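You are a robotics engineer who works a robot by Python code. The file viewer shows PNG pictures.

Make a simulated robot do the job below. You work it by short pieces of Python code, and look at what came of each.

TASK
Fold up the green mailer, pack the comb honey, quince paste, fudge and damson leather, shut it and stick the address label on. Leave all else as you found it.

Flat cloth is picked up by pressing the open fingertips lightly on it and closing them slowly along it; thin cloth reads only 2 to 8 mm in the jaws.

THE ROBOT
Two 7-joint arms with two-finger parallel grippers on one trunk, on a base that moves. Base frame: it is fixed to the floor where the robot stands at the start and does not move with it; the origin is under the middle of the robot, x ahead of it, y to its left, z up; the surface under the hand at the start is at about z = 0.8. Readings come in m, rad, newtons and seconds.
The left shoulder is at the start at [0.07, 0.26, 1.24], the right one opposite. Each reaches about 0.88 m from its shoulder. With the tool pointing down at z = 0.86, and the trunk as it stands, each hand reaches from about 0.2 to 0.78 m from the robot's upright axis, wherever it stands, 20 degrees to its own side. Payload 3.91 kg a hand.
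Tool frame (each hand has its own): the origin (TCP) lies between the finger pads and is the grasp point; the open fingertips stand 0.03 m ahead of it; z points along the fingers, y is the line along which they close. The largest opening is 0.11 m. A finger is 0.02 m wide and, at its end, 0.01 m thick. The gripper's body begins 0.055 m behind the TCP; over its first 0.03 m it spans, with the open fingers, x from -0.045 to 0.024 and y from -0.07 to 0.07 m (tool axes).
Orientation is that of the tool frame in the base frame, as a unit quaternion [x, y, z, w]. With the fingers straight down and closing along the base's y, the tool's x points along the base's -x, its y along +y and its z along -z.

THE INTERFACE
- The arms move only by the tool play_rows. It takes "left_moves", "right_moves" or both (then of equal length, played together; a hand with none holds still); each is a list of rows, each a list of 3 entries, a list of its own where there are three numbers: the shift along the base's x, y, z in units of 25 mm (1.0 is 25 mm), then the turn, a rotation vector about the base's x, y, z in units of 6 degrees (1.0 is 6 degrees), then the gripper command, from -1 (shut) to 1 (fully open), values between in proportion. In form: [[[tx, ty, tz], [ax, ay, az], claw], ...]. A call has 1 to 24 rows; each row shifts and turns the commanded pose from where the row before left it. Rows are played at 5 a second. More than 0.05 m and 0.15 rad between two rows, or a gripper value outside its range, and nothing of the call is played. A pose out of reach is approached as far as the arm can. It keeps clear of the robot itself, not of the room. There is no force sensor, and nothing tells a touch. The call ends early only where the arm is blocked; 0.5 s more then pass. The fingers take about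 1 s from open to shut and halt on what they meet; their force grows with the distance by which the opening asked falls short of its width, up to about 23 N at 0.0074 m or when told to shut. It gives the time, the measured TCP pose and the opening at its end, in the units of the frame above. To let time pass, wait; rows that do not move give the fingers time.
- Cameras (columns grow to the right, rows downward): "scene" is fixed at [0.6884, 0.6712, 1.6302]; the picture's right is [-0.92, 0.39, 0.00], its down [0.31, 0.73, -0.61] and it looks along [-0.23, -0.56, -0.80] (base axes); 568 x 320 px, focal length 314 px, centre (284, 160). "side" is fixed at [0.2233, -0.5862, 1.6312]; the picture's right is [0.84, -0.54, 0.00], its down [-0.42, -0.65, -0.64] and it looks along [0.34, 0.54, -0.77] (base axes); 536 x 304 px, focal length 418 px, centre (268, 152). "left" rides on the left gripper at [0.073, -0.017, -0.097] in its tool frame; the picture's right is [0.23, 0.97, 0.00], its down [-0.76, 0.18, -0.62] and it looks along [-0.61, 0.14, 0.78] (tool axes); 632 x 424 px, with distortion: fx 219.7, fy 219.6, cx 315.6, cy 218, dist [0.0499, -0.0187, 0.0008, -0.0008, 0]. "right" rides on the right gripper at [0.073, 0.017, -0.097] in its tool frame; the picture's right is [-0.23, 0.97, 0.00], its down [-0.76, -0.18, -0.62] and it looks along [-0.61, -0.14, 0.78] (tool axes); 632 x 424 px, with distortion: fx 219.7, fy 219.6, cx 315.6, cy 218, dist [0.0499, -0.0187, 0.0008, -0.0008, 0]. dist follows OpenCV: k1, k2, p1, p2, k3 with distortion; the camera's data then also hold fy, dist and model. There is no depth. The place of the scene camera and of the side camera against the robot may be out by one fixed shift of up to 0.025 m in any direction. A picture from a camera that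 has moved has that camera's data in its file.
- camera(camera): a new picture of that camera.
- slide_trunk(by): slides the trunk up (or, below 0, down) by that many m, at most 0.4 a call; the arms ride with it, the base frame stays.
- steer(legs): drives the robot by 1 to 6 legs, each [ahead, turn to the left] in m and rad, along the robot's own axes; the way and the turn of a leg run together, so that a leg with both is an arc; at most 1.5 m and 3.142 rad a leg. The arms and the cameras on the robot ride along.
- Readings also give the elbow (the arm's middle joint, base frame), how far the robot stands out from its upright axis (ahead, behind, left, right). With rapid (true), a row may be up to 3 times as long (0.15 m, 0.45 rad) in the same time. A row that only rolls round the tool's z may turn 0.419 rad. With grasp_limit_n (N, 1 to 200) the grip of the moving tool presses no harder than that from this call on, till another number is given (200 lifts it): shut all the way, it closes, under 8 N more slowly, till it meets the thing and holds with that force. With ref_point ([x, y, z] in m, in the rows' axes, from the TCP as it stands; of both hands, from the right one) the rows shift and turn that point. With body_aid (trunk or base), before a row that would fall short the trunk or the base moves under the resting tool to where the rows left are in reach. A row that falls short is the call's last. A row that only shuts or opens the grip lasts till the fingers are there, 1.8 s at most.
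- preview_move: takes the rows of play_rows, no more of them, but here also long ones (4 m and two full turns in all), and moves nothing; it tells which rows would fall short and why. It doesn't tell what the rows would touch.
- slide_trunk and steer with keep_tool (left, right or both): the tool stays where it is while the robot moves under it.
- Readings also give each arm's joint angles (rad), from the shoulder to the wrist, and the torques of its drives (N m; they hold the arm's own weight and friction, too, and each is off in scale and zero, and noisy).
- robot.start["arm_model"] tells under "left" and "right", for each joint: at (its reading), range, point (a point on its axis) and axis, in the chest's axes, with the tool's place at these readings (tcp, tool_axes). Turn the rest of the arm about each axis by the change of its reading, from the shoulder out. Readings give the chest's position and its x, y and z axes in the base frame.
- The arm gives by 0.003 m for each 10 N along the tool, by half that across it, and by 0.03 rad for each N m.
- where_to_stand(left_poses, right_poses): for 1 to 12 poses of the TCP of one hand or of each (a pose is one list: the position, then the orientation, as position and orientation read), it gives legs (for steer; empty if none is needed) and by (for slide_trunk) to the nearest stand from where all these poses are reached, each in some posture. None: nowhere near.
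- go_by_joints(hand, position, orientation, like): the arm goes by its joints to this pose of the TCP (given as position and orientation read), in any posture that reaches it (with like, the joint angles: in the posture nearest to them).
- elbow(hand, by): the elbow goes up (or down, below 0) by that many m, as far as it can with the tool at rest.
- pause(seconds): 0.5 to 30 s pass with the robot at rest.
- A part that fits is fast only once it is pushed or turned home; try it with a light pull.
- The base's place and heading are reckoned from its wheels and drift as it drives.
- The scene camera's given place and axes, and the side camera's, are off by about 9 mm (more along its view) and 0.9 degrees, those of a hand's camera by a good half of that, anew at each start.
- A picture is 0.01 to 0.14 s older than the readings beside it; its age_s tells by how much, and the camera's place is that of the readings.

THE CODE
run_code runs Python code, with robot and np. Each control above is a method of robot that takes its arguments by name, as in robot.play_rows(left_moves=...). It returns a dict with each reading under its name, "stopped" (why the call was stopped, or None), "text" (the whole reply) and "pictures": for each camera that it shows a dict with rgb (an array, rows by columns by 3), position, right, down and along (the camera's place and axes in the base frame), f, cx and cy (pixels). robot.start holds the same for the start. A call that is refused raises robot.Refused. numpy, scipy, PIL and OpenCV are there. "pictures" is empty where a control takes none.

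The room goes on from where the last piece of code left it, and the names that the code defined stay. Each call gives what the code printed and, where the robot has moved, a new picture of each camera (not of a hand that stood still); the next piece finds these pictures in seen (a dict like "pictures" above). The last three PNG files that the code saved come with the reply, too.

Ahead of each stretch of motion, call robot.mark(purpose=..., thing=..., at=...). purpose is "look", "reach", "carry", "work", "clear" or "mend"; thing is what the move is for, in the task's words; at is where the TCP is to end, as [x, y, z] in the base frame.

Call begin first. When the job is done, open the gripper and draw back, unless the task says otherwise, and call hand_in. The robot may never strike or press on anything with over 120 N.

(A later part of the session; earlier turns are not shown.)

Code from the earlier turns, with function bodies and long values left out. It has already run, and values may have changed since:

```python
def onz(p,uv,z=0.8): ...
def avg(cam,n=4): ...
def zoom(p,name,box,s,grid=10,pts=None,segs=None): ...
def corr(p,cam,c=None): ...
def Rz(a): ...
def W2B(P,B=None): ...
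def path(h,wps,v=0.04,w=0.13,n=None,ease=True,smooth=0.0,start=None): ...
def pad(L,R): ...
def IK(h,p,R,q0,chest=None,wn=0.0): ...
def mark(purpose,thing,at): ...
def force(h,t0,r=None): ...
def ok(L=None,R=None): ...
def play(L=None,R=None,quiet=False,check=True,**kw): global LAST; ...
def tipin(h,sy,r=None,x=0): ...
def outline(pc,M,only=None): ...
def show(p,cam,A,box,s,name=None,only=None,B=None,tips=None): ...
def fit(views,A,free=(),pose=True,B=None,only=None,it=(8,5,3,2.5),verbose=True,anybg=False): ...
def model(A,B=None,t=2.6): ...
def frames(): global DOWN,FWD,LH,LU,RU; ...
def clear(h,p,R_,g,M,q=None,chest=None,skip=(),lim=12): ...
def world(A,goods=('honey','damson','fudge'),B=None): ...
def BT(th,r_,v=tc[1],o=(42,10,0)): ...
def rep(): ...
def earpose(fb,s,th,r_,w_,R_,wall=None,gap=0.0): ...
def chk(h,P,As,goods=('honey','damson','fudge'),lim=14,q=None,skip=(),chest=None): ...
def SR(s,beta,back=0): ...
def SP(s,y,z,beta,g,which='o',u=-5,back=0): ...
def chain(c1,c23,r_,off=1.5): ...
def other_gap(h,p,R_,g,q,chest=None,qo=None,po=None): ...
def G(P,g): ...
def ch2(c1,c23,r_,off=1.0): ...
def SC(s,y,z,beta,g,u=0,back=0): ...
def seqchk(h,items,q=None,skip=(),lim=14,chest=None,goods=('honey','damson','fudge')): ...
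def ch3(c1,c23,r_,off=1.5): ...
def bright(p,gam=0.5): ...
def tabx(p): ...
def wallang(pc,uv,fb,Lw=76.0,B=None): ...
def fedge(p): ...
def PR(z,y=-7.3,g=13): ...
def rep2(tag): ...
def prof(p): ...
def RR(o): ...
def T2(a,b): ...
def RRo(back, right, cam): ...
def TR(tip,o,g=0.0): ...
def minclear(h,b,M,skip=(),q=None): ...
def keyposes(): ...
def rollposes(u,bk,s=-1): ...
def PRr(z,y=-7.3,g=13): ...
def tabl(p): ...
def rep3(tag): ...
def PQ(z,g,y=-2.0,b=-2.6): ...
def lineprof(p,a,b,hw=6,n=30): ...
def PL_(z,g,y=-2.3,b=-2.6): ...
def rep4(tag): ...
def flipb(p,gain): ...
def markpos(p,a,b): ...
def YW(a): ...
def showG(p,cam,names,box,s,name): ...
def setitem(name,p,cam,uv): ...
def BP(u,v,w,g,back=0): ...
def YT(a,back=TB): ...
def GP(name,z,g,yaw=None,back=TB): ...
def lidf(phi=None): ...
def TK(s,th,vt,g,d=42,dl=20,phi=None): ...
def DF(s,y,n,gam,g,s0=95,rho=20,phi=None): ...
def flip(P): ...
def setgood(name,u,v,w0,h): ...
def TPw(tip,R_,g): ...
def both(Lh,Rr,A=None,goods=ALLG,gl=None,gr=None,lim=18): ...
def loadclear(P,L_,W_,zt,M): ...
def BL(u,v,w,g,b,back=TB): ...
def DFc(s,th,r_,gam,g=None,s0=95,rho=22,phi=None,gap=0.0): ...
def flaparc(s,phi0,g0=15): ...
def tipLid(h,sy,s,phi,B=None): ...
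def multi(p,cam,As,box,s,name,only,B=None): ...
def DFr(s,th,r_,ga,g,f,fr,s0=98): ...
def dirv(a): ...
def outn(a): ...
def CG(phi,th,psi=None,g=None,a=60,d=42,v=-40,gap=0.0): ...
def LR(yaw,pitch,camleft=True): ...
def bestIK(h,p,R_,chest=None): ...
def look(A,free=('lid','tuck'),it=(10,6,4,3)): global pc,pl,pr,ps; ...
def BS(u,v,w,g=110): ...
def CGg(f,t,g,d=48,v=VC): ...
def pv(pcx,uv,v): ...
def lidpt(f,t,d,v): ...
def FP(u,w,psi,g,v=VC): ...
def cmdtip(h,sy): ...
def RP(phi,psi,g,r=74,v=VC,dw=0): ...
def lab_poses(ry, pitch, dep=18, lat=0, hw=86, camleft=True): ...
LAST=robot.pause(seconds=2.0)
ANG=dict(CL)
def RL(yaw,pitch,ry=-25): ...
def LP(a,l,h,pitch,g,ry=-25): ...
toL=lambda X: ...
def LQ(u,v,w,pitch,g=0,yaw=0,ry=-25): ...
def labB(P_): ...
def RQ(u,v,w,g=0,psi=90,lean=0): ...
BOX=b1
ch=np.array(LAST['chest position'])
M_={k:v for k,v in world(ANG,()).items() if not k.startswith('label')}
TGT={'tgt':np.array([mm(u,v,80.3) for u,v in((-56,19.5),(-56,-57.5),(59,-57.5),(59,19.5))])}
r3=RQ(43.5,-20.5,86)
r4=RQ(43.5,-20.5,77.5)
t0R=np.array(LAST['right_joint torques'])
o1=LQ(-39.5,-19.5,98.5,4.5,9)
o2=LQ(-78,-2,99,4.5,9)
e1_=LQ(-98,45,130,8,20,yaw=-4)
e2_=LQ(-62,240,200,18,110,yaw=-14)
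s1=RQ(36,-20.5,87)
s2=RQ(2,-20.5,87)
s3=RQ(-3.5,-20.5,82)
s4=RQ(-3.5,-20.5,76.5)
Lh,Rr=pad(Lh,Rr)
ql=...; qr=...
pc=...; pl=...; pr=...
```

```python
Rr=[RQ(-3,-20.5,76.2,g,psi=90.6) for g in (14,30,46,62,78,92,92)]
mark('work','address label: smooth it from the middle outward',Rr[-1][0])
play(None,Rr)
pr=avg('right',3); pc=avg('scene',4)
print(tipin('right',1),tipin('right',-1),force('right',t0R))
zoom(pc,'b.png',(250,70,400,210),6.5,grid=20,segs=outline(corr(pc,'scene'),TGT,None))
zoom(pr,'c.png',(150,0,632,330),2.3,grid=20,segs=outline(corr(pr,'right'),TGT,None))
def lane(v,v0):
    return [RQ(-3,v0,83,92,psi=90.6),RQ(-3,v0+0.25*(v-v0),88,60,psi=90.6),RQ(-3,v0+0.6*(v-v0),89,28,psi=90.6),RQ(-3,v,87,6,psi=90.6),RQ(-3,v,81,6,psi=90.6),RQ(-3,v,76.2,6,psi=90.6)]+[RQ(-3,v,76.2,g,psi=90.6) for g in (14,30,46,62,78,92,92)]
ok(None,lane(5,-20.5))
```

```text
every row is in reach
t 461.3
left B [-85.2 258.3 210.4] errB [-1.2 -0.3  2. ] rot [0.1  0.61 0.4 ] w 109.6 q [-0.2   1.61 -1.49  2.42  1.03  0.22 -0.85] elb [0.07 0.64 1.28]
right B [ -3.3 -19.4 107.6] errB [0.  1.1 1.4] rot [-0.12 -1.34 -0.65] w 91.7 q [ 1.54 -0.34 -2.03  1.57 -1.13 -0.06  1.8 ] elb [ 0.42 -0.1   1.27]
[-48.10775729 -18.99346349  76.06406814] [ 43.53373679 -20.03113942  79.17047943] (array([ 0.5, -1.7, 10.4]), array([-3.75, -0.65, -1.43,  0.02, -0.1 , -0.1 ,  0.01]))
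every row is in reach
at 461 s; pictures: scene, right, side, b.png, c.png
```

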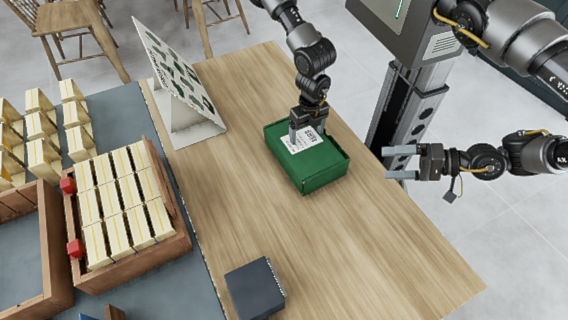

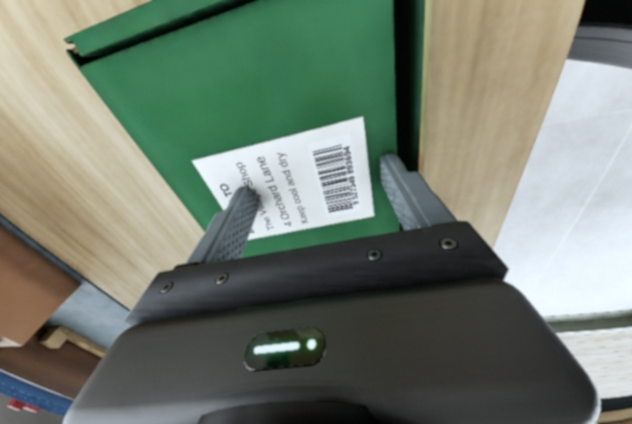

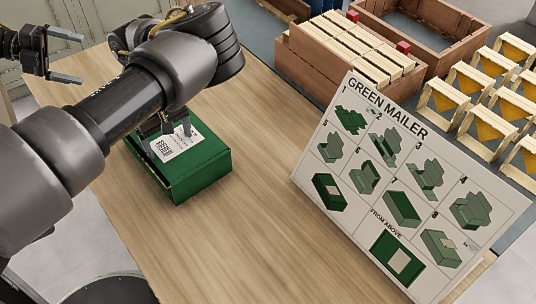

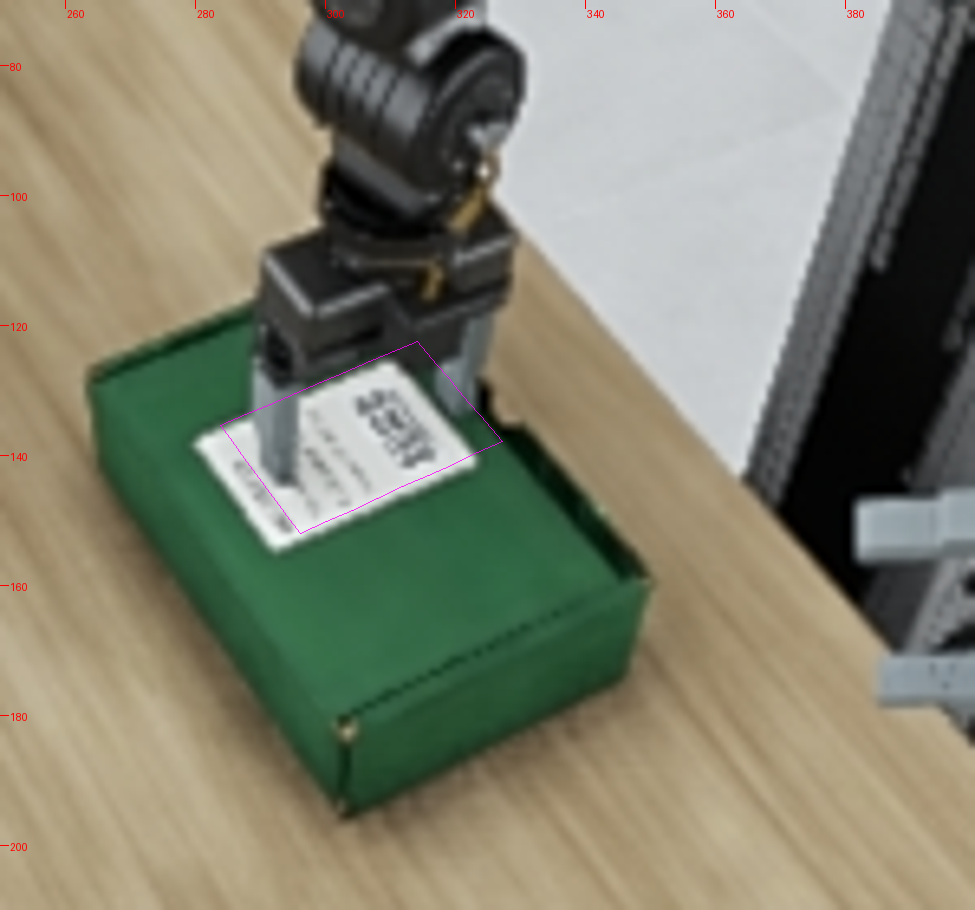

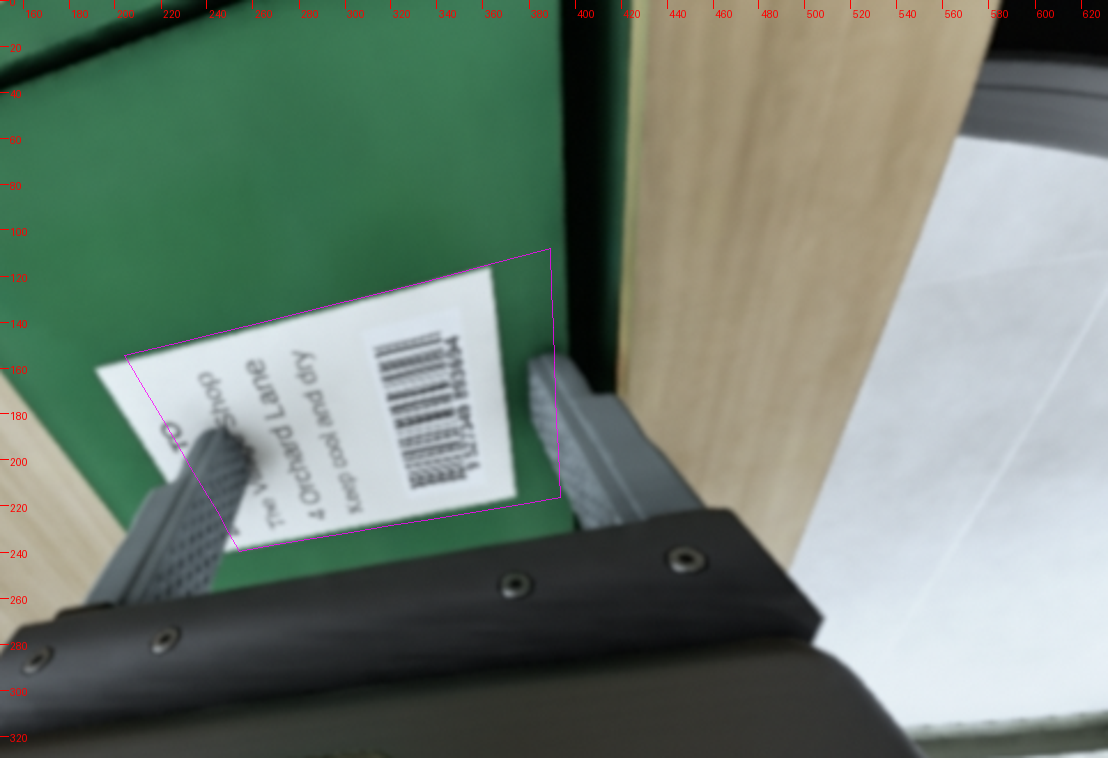

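```python
pl=avg('left',3); ps=avg('side',4); pc=avg('scene',4); pr=avg('right',3)
B0=dict(BOX); B0['c']=BOX['c']+Rz(BOX['a'])@np.array([0.014,0,0])
a1,b1=fit([('side',ps),('scene',pc),('left',pl)],ANG,free=['back','front'],B=B0,only=['oR','oL','back','front'],it=(8,6,4,3))
show(ps,'side',None,(100,90,250,220),7,'a.png')
show(pl,'left',None,(130,40,330,240),5,'b.png')
show(pc,'scene',None,(250,100,370,210),8.5,'c.png')
```

```text
n [94, 134, 60] rms 0.83 dx [ 1.  -0.6  0.2 -1.8  2.8] sd [0.2 0.2 0.1 0.3 0.6] {'front': np.float64(88.3), 'back': np.float64(88.2), 'lid': 90, 'tuck': 90, 'efL': 90, 'efR': 90, 'dL': 91, 'dR': 93, 'ebL': 90, 'ebR': 90, 'oL': 90, 'iL': 180, 'oR': 90, 'iR': 180} [0.3929 0.1212 0.8   ] 7.34
at 461 s; pictures: a.png, b.png, c.png
```

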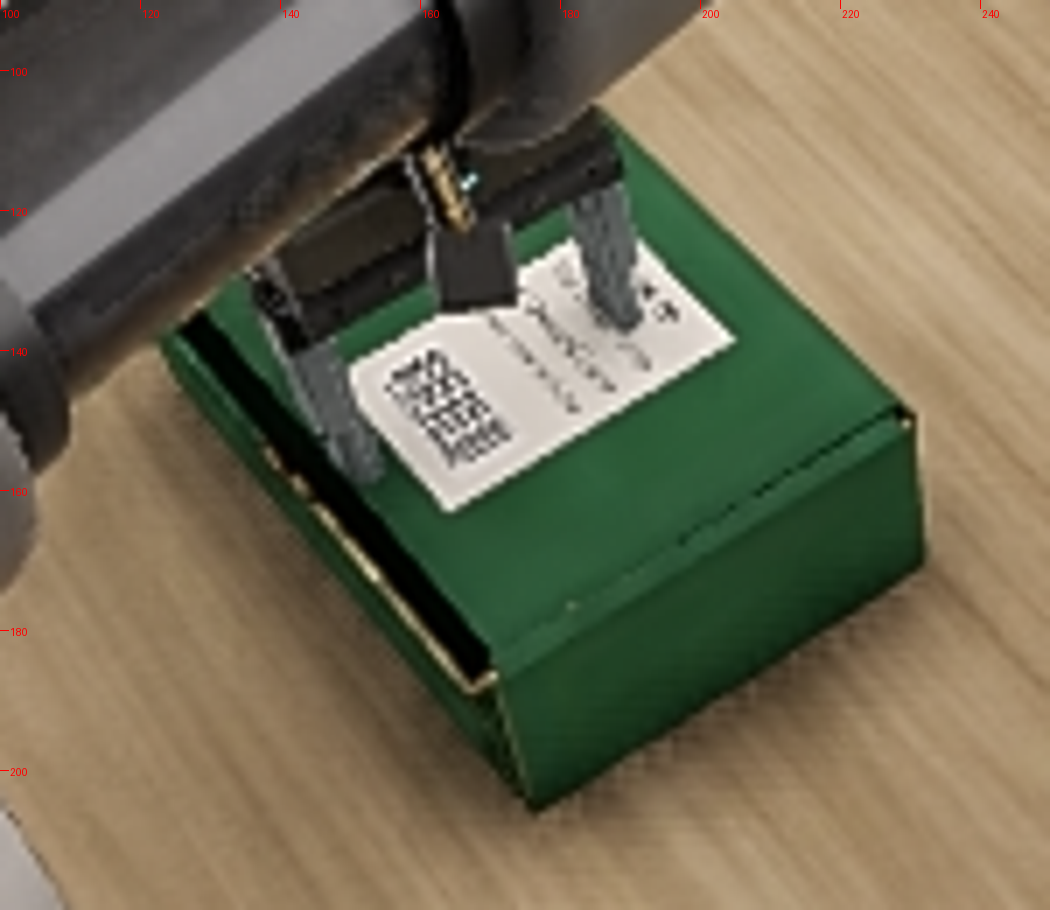

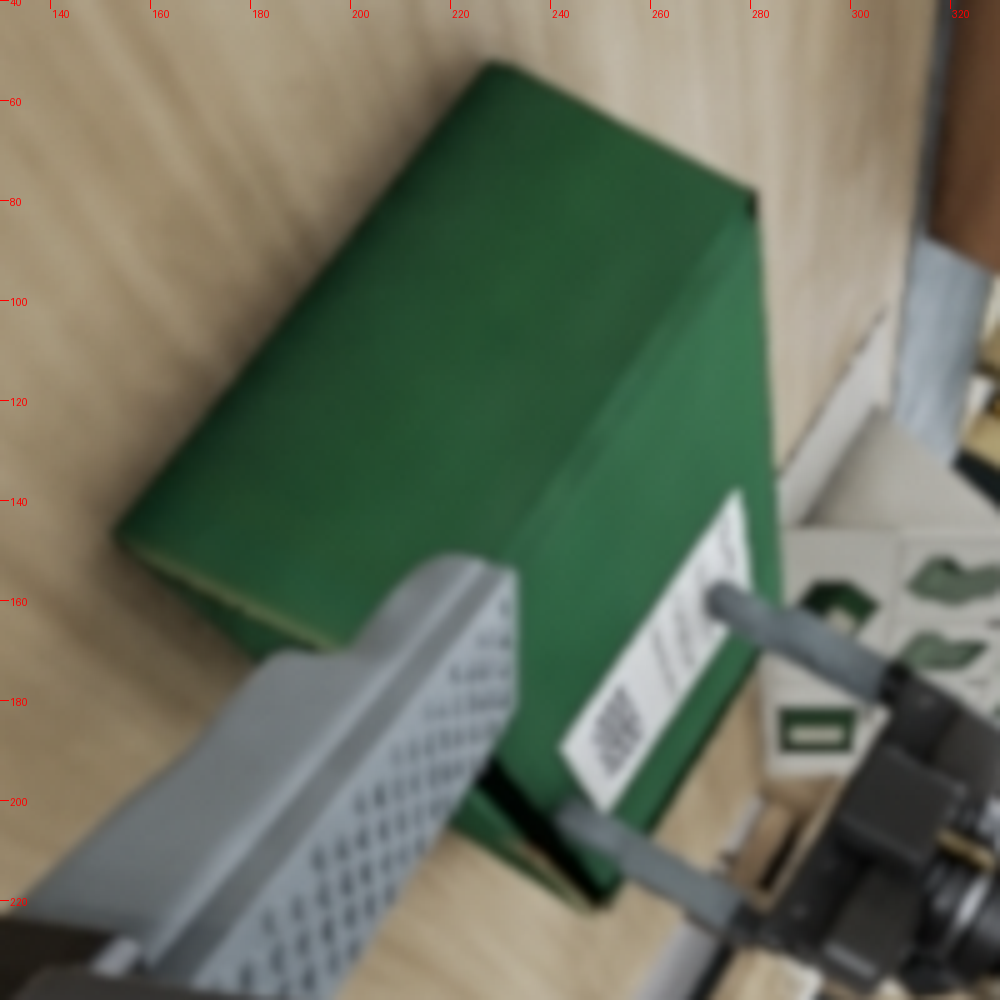

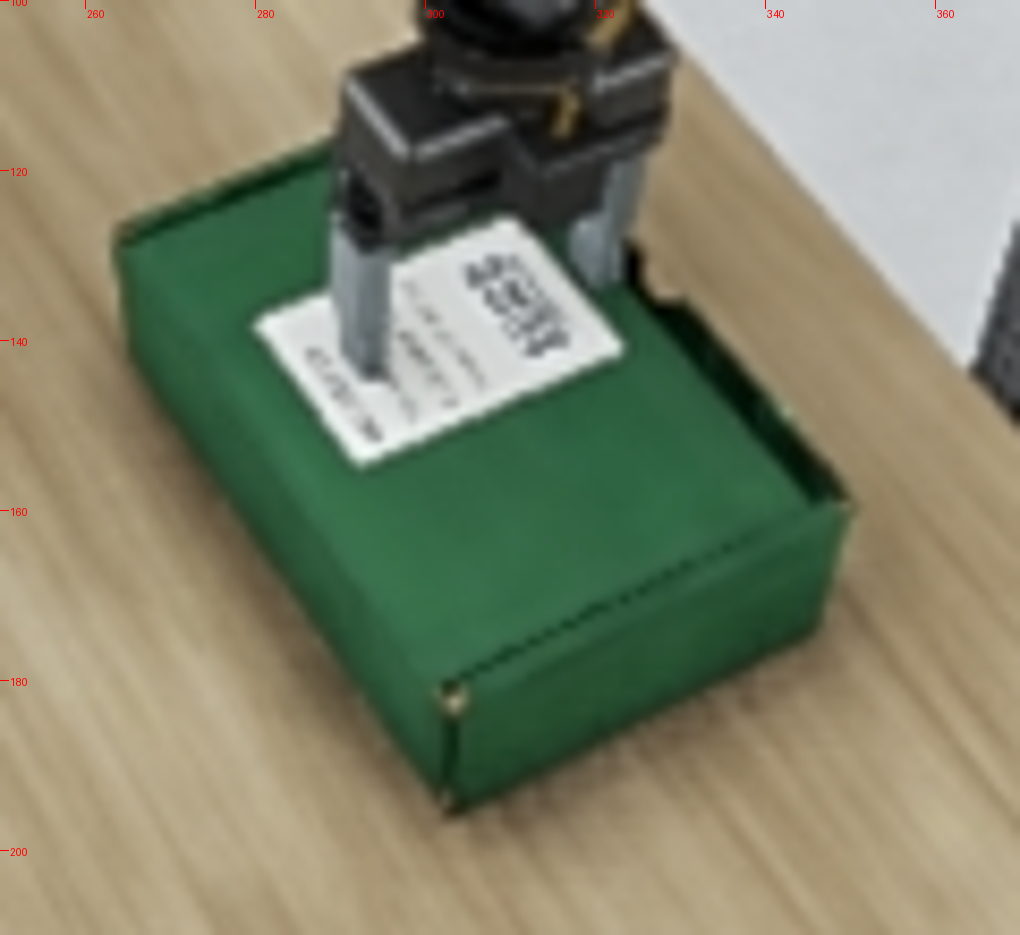

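```python
BOX=b1; frames()
prc=corr(pr,'right'); pcc=corr(pc,'scene'); psc=corr(ps,'side')
Bq=lambda X:(W2B(X)*1000).round(1)
print('lid front',[Bq(onz(prc,uv,0.8755)) for uv in((393.5,10),(394.5,100),(396,150),(399.5,228))])
print('wall top',[Bq(onz(prc,uv,0.8785)) for uv in((427,10),(423,100),(420.5,150))])
print('label R',[Bq(onz(prc,uv,z)) for uv,z in(((191,160),0.8795),((363.3,116),0.8765),((374.3,216.5),0.8765))])
print('label S',[Bq(onz(pcc,uv,z)) for uv,z in(((279.7,138.3),0.8795),((292.3,154.8),0.8795),((323.5,141),0.8765),((310,125.2),0.8765))])
print('label side',[Bq(onz(psc,uv,z)) for uv,z in(((205.2,138.6),0.8795),((164.2,163.3),0.8765))])
print('side: lid fr corner',Bq(onz(psc,(170.5,184.5),0.8755)),'wall top corner',Bq(onz(psc,(167.3,188.8),0.8785)),'back top',Bq(onz(psc,(229.5,147.8),0.8795)))
print(tipin('right',1),tipin('right',-1))
zoom(pr,'a.png',(40,0,480,260),2.6,grid=20,segs=outline(prc,model(dict(ANG,front=85.5,back=87,lid=95)),['lid','front','oR']))
```

```text
lid front [array([-75.6, -95.6,  75.5]), array([-75. , -58.8,  75.5]), array([-75.2, -29.8,  75.5]), array([-76. ,  37.6,  75.5])]
wall top [array([-88.9, -91.8,  78.5]), array([-89. , -55.8,  78.5]), array([-88.9, -27.6,  78.5])]
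label R [array([ 54.9, -55.6,  79.5]), array([-57.4, -55.2,  76.5]), array([-57.3,  20.3,  76.5])]
label S [array([ 60.9, -54.2,  79.5]), array([59.5, 22.5, 79.5]), array([-55.6,  22.3,  76.5]), array([-54.7, -56.1,  76.5])]
label side [array([ 57.8, -56.3,  79.5]), array([-56.7, -56.3,  76.5])]
side: lid fr corner [ -76.7 -116.5   75.5] wall top corner [ -88.8 -124.1   78.5] back top [  85.5 -117.4   79.5]
[-63.15082393 -18.18173135  76.06406814] [ 28.48629719 -19.55222062  79.17047943]
at 461 s; pictures: a.png
```

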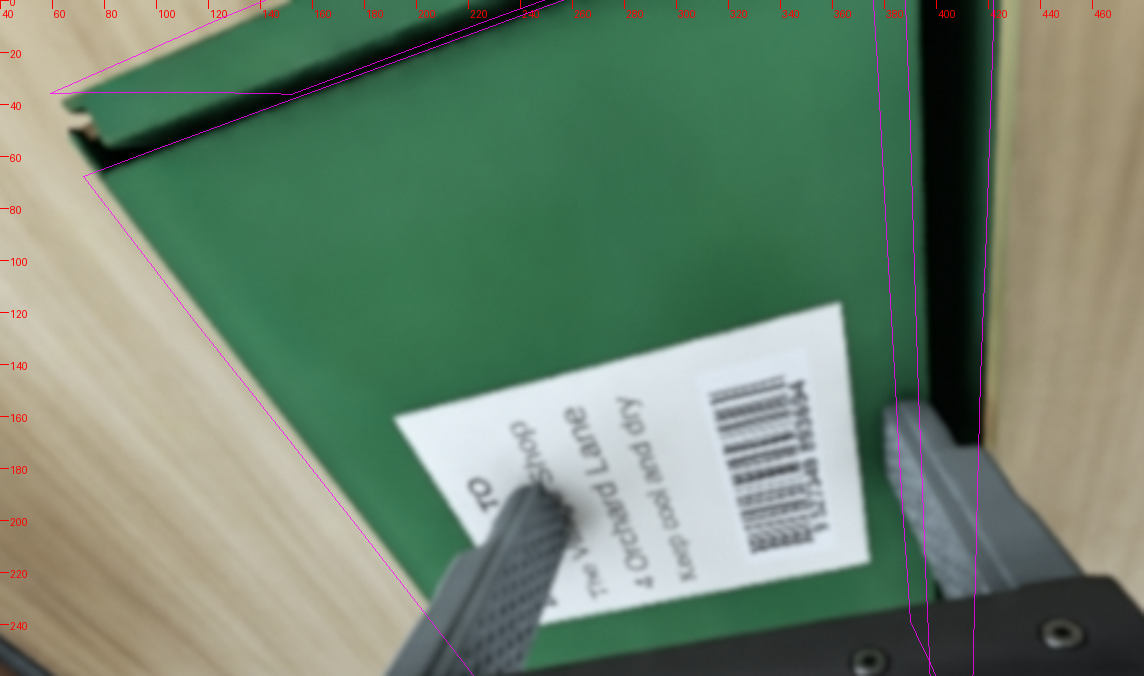

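```python
ps_=91.5
Rr=[RQ(-17,-19.5,83,92,psi=90.8),RQ(-10,-9,88,76,psi=91.2),RQ(-1,4,87,76,psi=ps_),RQ(0.5,6,81,76,psi=ps_),RQ(0.5,6,75,76,psi=ps_),RQ(0.5,6,75,76,psi=ps_)]
mark('work','address label: press its left corners',Rr[-1][0])
play(None,Rr)
print(tipin('right',1),tipin('right',-1),force('right',t0R))
pr1=avg('right',2)
Rr=[RQ(0.5,6,83,76,psi=ps_),RQ(0.5,-8,88,76,psi=ps_),RQ(0.5,-30,88,76,psi=ps_),RQ(0.5,-43,85,76,psi=ps_),RQ(0.5,-43,80,76,psi=ps_),RQ(0.5,-43,75,76,psi=ps_),RQ(0.5,-43,75,76,psi=ps_)]
mark('work','address label: press its right corners',Rr[-1][0])
play(None,Rr)
print(tipin('right',1),tipin('right',-1),force('right',t0R))
pr=avg('right',2); ps=avg('side',3)
zoom(pr1,'a.png',(100,0,520,280),2.4,grid=20); zoom(pr,'b.png',(100,0,520,280),2.4,grid=20)
show(ps,'side',None,(100,90,250,220),7,'c.png')
```

```text
every row is in reach
t 462.7
left B [-99.3 258.4 210.4] errB [-1.2 -1.1  2. ] rot [0.25 0.67 0.38] w 109.6 q [-0.2   1.61 -1.49  2.42  1.03  0.22 -0.85] elb [0.07 0.64 1.28]
right B [  2.6   6.5 109. ] errB [2.8 0.5 4. ] rot [-0.21 -0.52 -0.13] w 75.7 q [ 1.5  -0.39 -1.98  1.4  -1.19 -0.03  1.68] elb [ 0.41 -0.09  1.26]
[-34.20830663   6.50994436  77.68664055] [41.44462166  6.34867913 80.35092945] (array([ 1.6, -4. , 18. ]), array([-7.21, -1.49, -1.87,  0.35,  0.26,  0.07,  0.02]))
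every row is in reach
t 464.4
left B [-99.3 258.9 210.4] errB [-1.3 -0.6  2. ] rot [0.25 0.67 0.38] w 109.6 q [-0.2   1.61 -1.49  2.42  1.03  0.22 -0.85] elb [0.07 0.64 1.28]
right B [  1.4 -43.9 108.5] errB [ 1.7 -0.9  3.5] rot [-0.28 -0.43 -0.29] w 75.4 q [ 1.51 -0.26 -1.97  1.56 -1.2  -0.09  1.7 ] elb [ 0.43 -0.13  1.26]
[-35.26569728 -43.89135835  77.24670422] [ 40.09054234 -44.26337491  79.78811197] (array([ 3.2, -5. , 17.3]), array([-7.67, -2.2 , -1.58,  1.02,  0.87,  0.11,  0.05]))
at 464 s; pictures: scene, right, side, a.png, b.png, c.png
```

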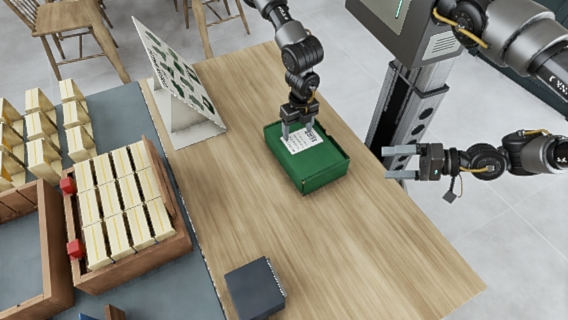

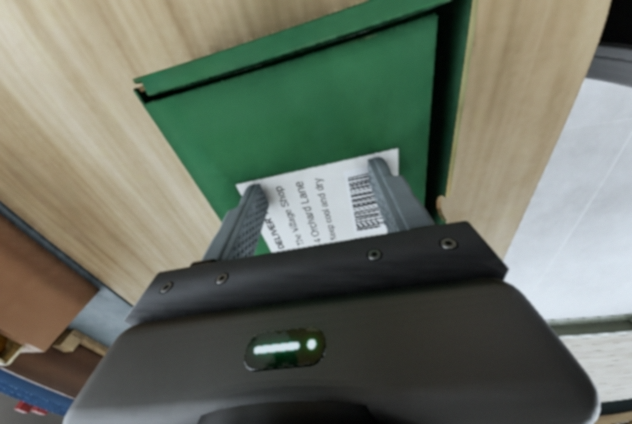

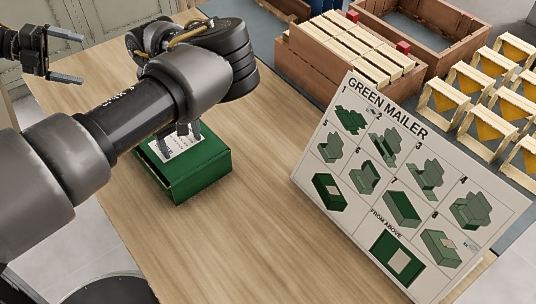

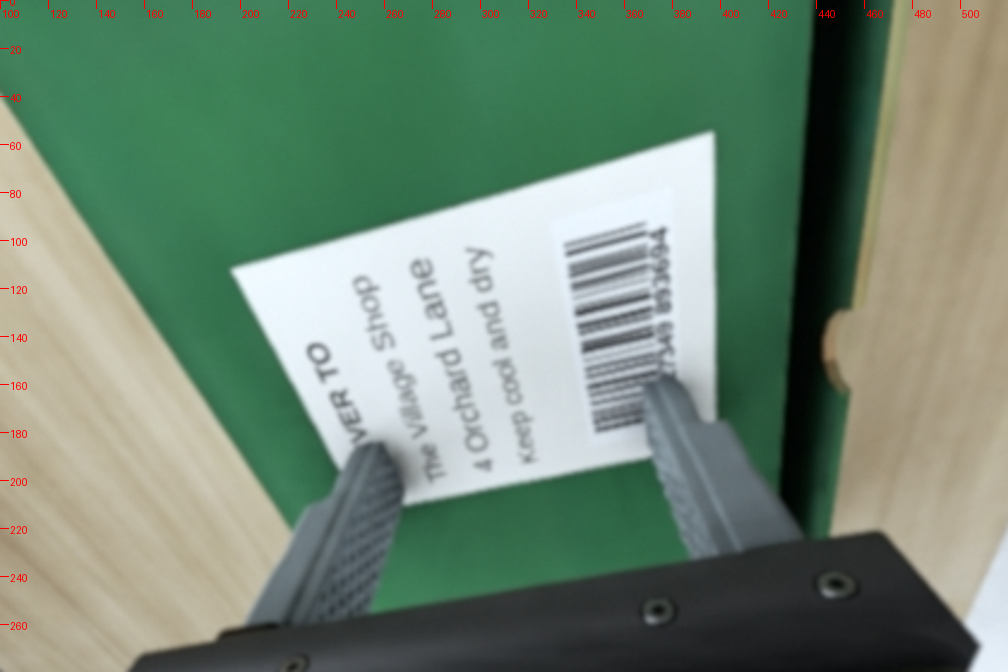

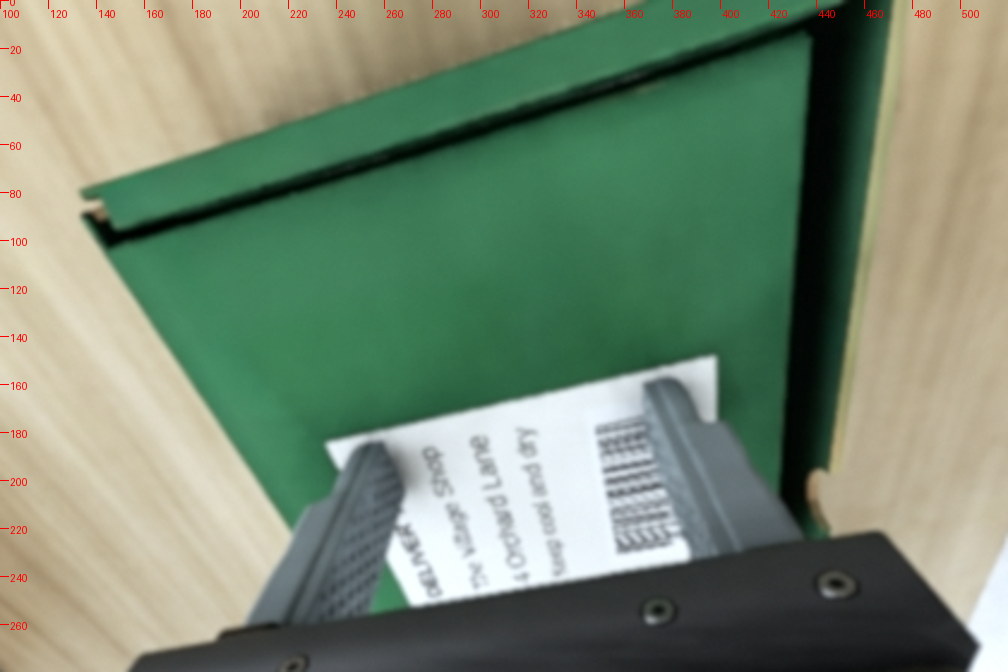

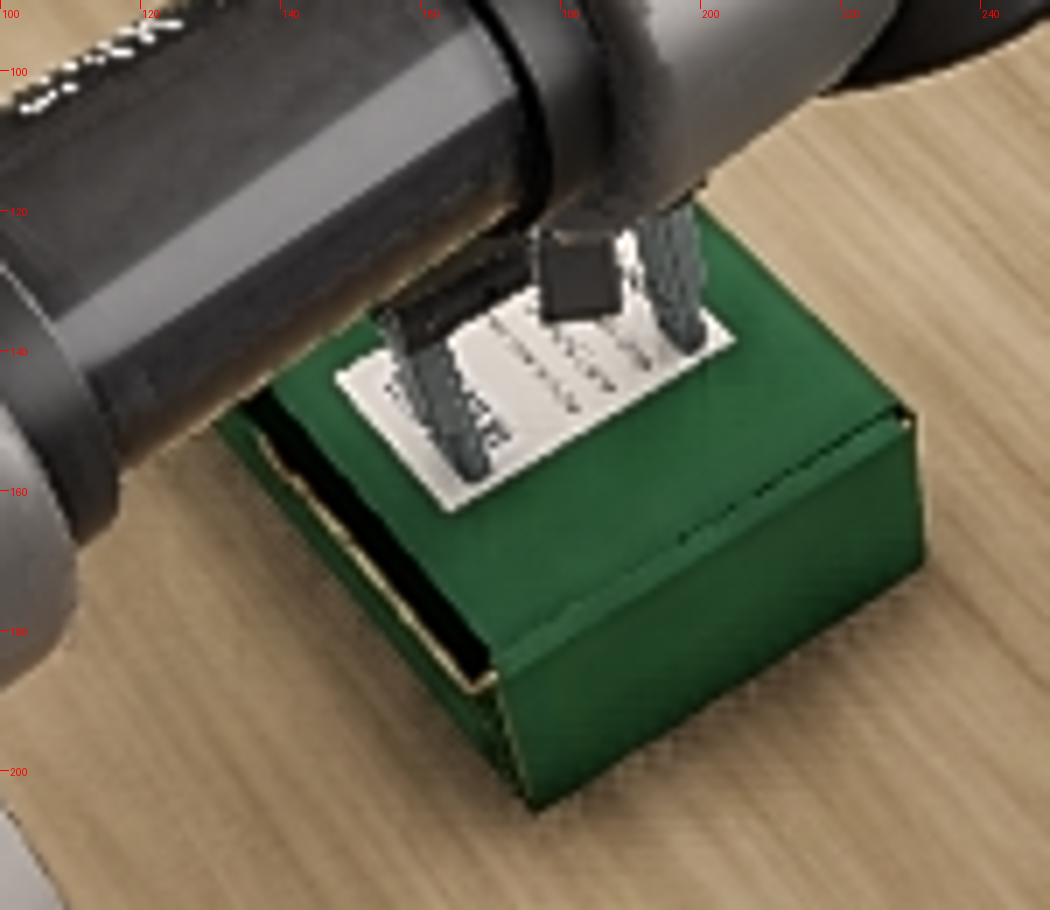

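```python
V=-78
Rr=[RQ(0.5,-43,84,76,psi=ps_),FP(-58,88,93.5,98,-53),FP(-82,88,95.5,98,-68),FP(-97,84,97.5,98,V),FP(-97.5,76,97.5,98,V),FP(-97,68,97.5,98,V),FP(-93.5,67.5,97.5,91,V),FP(-93.5,63.5,97.5,91,V)]
mark('mend','green mailer: square the front wall against the lid',Rr[-1][0])
play(None,Rr)
print(tipin('right',1),tipin('right',-1),force('right',t0R))
pr=avg('right',2); ps=avg('side',3)
zoom(pr,'b.png',(100,0,520,280),2.4,grid=20)
show(ps,'side',None,(100,90,250,220),7,'c.png')
```

```text
every row is in reach
t 466.3
left B [-99.  258.7 210.8] errB [-1.  -0.8  2.4] rot [0.2  0.55 0.42] w 109.6 q [-0.2   1.61 -1.49  2.42  1.03  0.22 -0.85] elb [0.07 0.64 1.28]
right B [-52.  -76.7  99.6] errB [0.3 1.3 0.4] rot [-0.05 -1.11 -0.27] w 91.0 q [ 1.49 -0.23 -2.02  1.88 -1.24 -0.34  1.98] elb [ 0.43 -0.15  1.25]
[-92.51447351 -76.50139515  63.12355829] [ -2.54192893 -76.9162507   76.75327272] (array([ 5.7, -0.8,  9.7]), array([-5.58, -1.47, -1.33,  1.83, -0.08,  0.12, -0.01]))
at 466 s; pictures: scene, right, side, b.png, c.png
```

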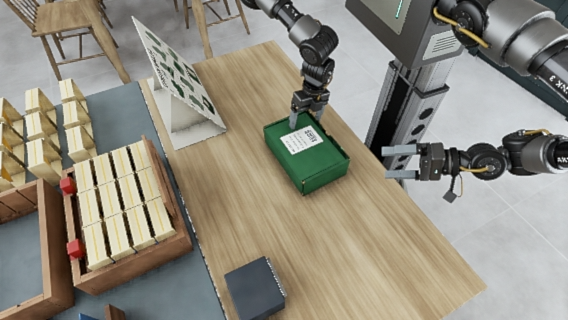

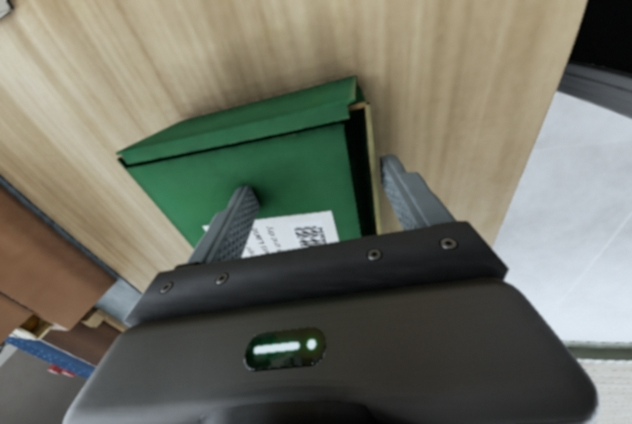

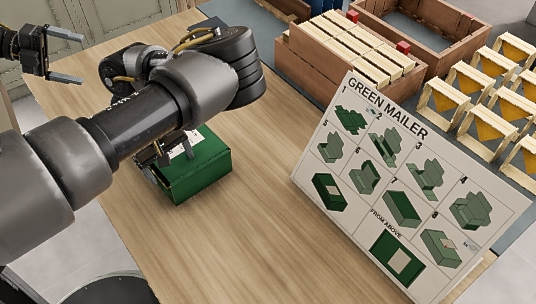

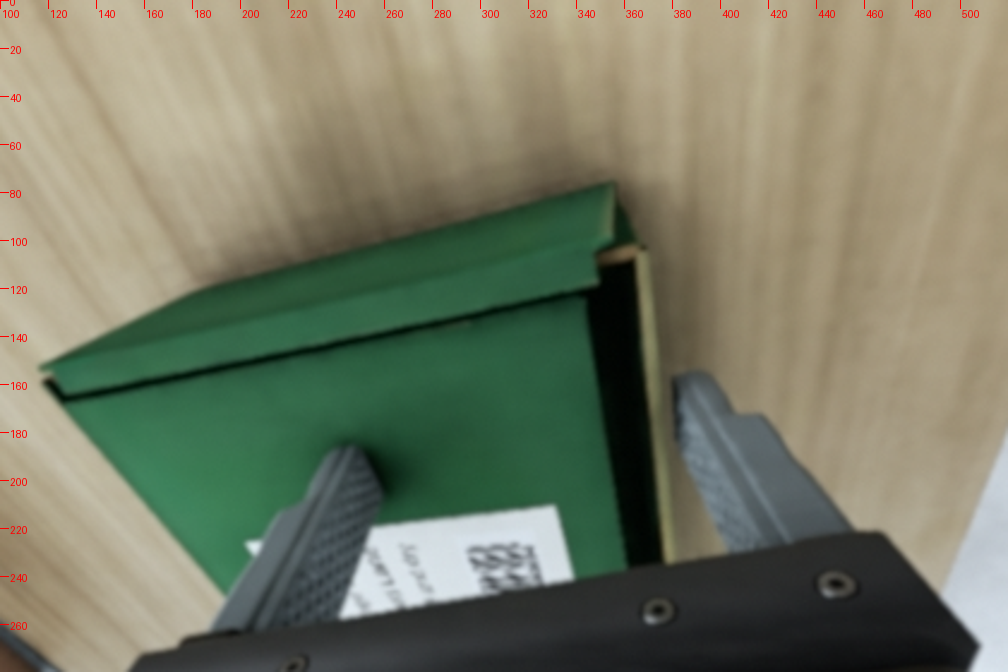

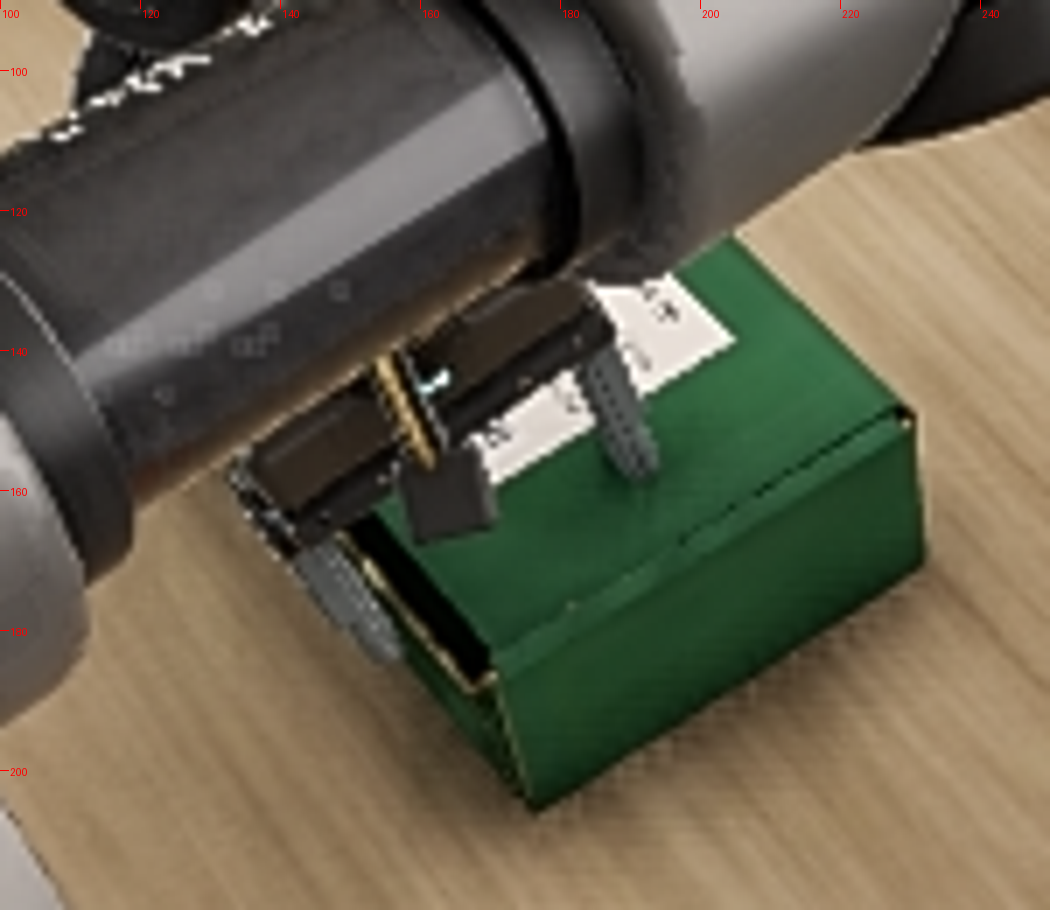

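```python
Rr=[FP(-89.5,63,97.5,85.5,V),FP(-85.5,63.5,97.5,80,V),FP(-81.5,64,97.5,74.5,V),FP(-81.5,64,97.5,74.5,V)]
mark('mend','green mailer: square the front wall against the lid',Rr[-1][0])
play(None,Rr)
print(tipin('right',1),tipin('right',-1),force('right',t0R))
pr=avg('right',2); ps=avg('side',3); pc=avg('scene',3)
zoom(pr,'a.png',(100,0,520,280),2.4,grid=20)
show(ps,'side',None,(100,90,250,220),7,'b.png')
show(pc,'scene',None,(250,100,370,210),8.5,'c.png')
```

```text
every row is in reach
t 467.2
left B [-100.   259.2  210.5] errB [-1.9 -0.3  2.1] rot [0.2  0.55 0.42] w 109.6 q [-0.2   1.61 -1.49  2.42  1.03  0.22 -0.85] elb [0.07 0.64 1.28]
right B [-49.1 -76.2 101.2] errB [-0.7  1.8  2.6] rot [ 0.02 -1.52 -0.43] w 76.3 q [ 1.49 -0.23 -2.02  1.87 -1.24 -0.34  1.98] elb [ 0.43 -0.15  1.25]
[-82.11400263 -75.96785217  65.58812691] [ -6.76032354 -76.53571118  77.55435375] (array([ 2.9, -1. , 13.7]), array([-5.42, -0.93, -2.46,  0.68, -0.16,  0.05,  0.02]))
at 467 s; pictures: scene, right, side, a.png, b.png, c.png
```

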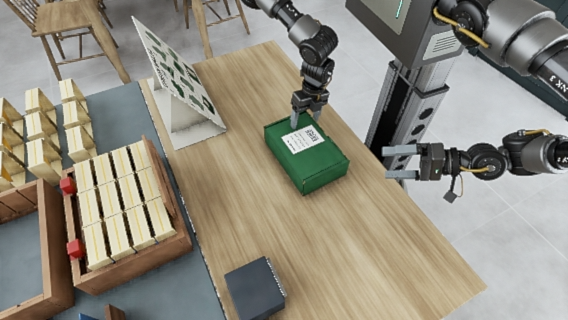

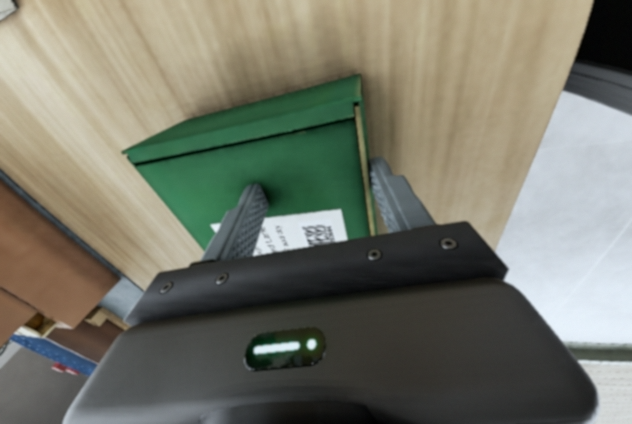

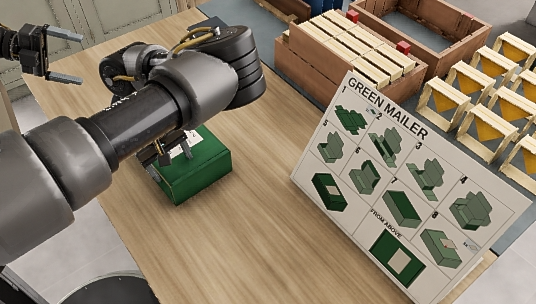

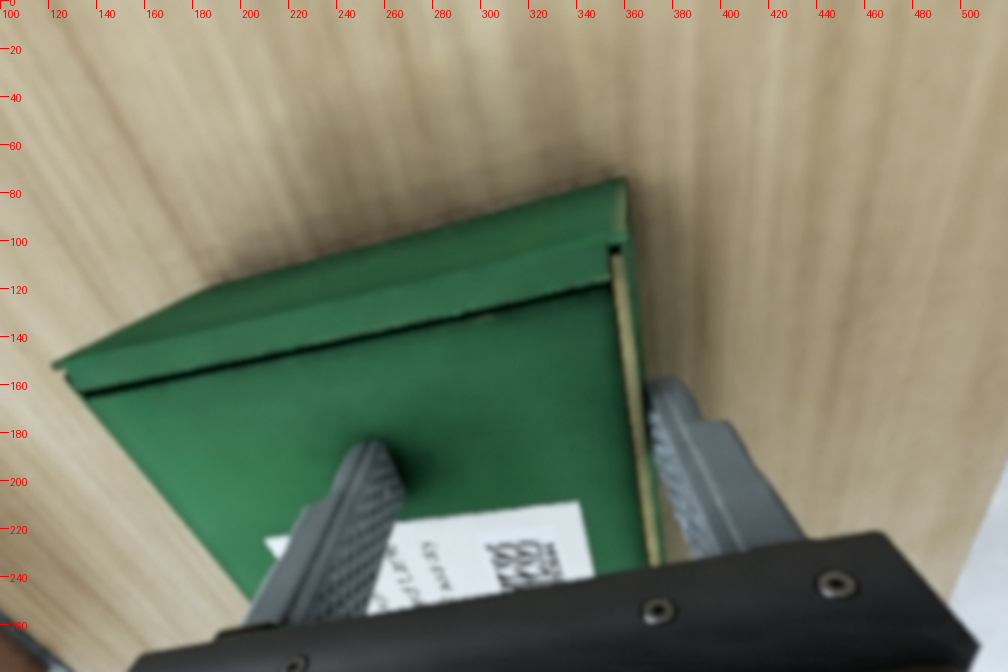

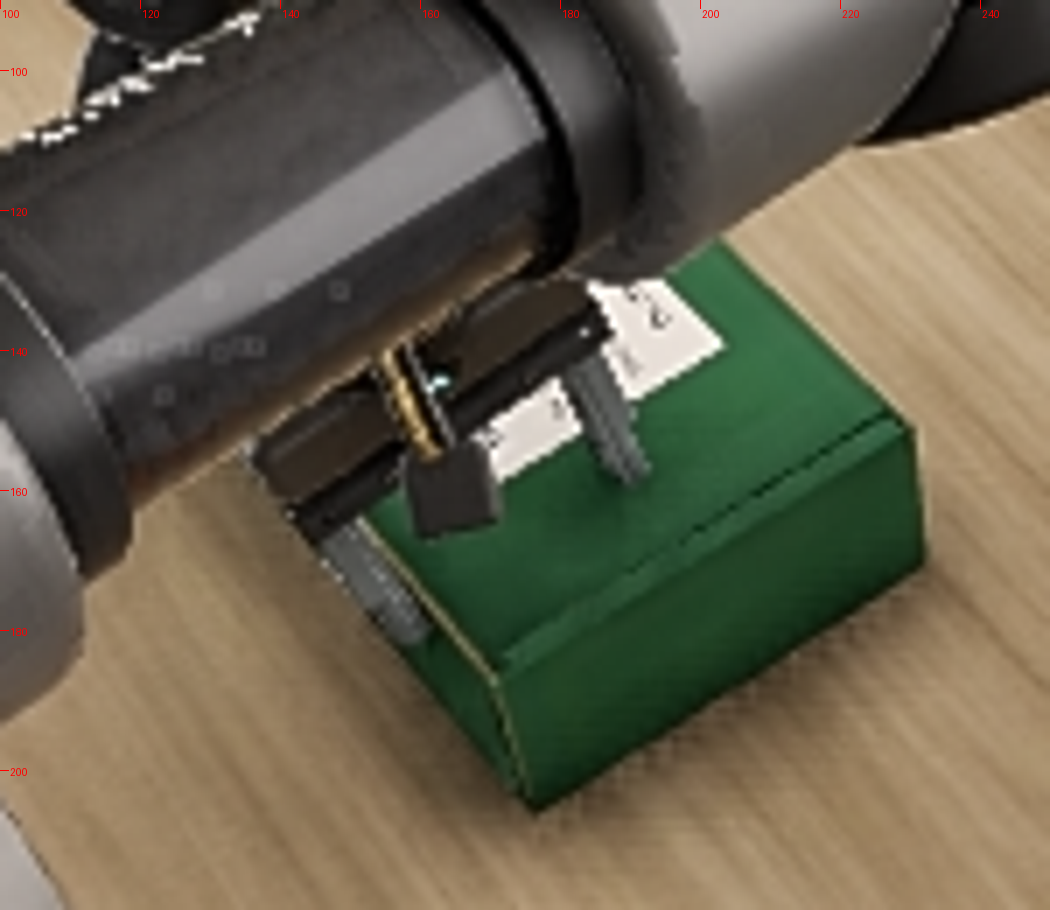

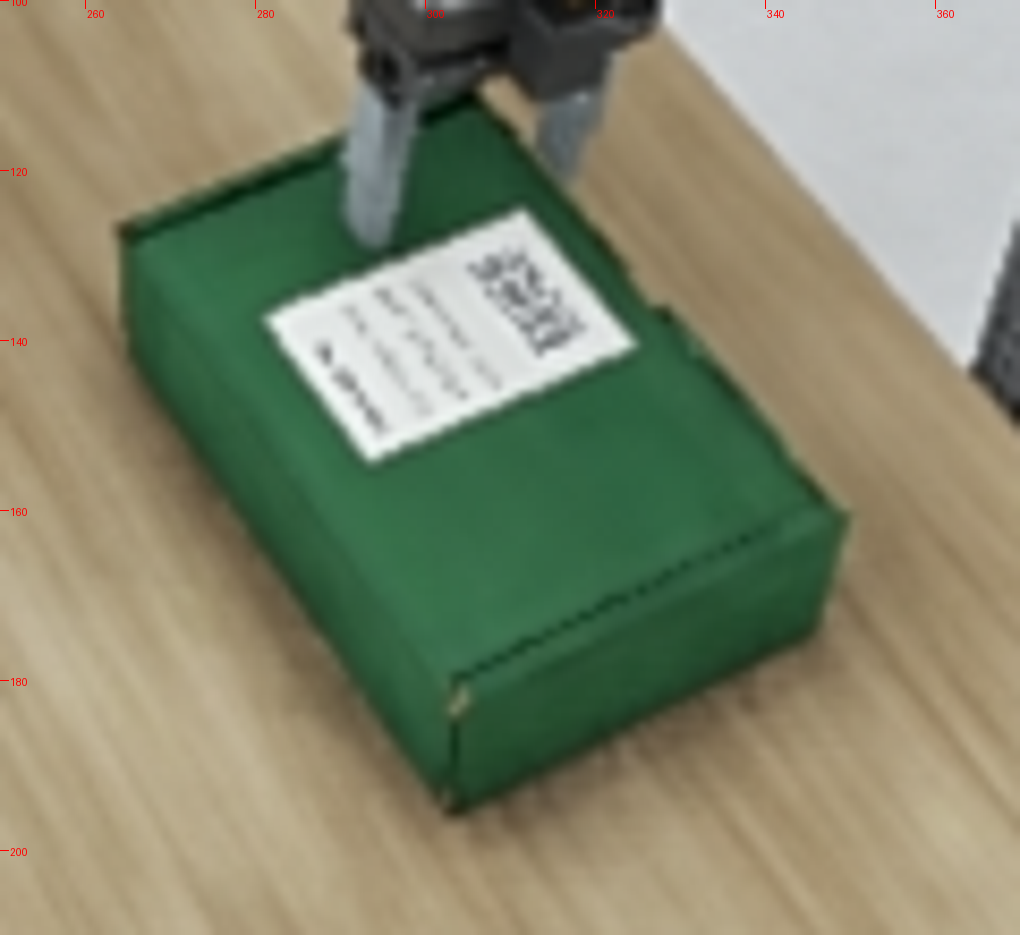

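```python
k1=FP(-84.5,68.5,97.5,78,V); k2=FP(-92,77,97,90,V)
k3=FP(-100,112,95,104,V-18); k4=RQ(-55,-235,205,110,psi=90)
Rr=[k1,k2]+path('right',[k3,k4],v=0.035,smooth=0.8,start=k2)
qr=LAST['right_joint angles']; ch=np.array(LAST['chest position']); M_={k:v for k,v in world(ANG,()).items() if not k.startswith('label')}
for i,b in enumerate(Rr):
    qr,e2,m2,el=IK('right',b[0],b[1],qr,ch); print(i,round(m2,2),el.round(2),clear('right',*b,M_,qr,ch,lim=60)[:1],[c for c in clear('right',*b,M_,qr,ch,lim=120) if c[2]=='card'][:1])
mark('clear','green mailer',k4[0])
play(None,Rr)
pr=avg('right',3); ps=avg('side',4); pc=avg('scene',4); pl=avg('left',3)
show(ps,'side',None,(100,90,250,220),7,'a.png')
show(pc,'scene',None,(250,100,370,210),8.5,'b.png')
show(pl,'left',None,(130,40,330,240),5,'c.png')
```

```text
0 0.16 [ 0.43 -0.15  1.27] [(0, 'f-', 'lid')] []
1 0.16 [ 0.43 -0.15  1.28] [(5, 'f+', 'front')] []
2 0.18 [ 0.43 -0.15  1.3 ] [(16, 'f+', 'front')] []
3 0.24 [ 0.44 -0.17  1.33] [(42, 'f+', 'front')] []
4 0.31 [ 0.44 -0.2   1.36] [] []
5 0.33 [ 0.44 -0.23  1.38] [] []
6 0.27 [ 0.43 -0.26  1.4 ] [] []
7 0.22 [ 0.43 -0.29  1.42] [] []
8 0.2 [ 0.42 -0.31  1.43] [] []
every row is in reach
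t 469.5
left B [-99.  257.5 210.2] errB [-0.9 -2.   1.8] rot [0.25 0.67 0.38] w 109.6 q [-0.2   1.61 -1.49  2.43  1.03  0.22 -0.85] elb [0.07 0.64 1.28]
right B [ -52.6 -236.2  232.7] errB [ 2.4 -1.2 -2.3] rot [ 0.27 -0.83 -0.29] w 109.6 q [ 1.84  0.26 -1.92  2.33 -1.19 -0.    1.9 ] elb [ 0.43 -0.33  1.38]
at 469 s; pictures: scene, right, side, a.png, b.png, c.png
```

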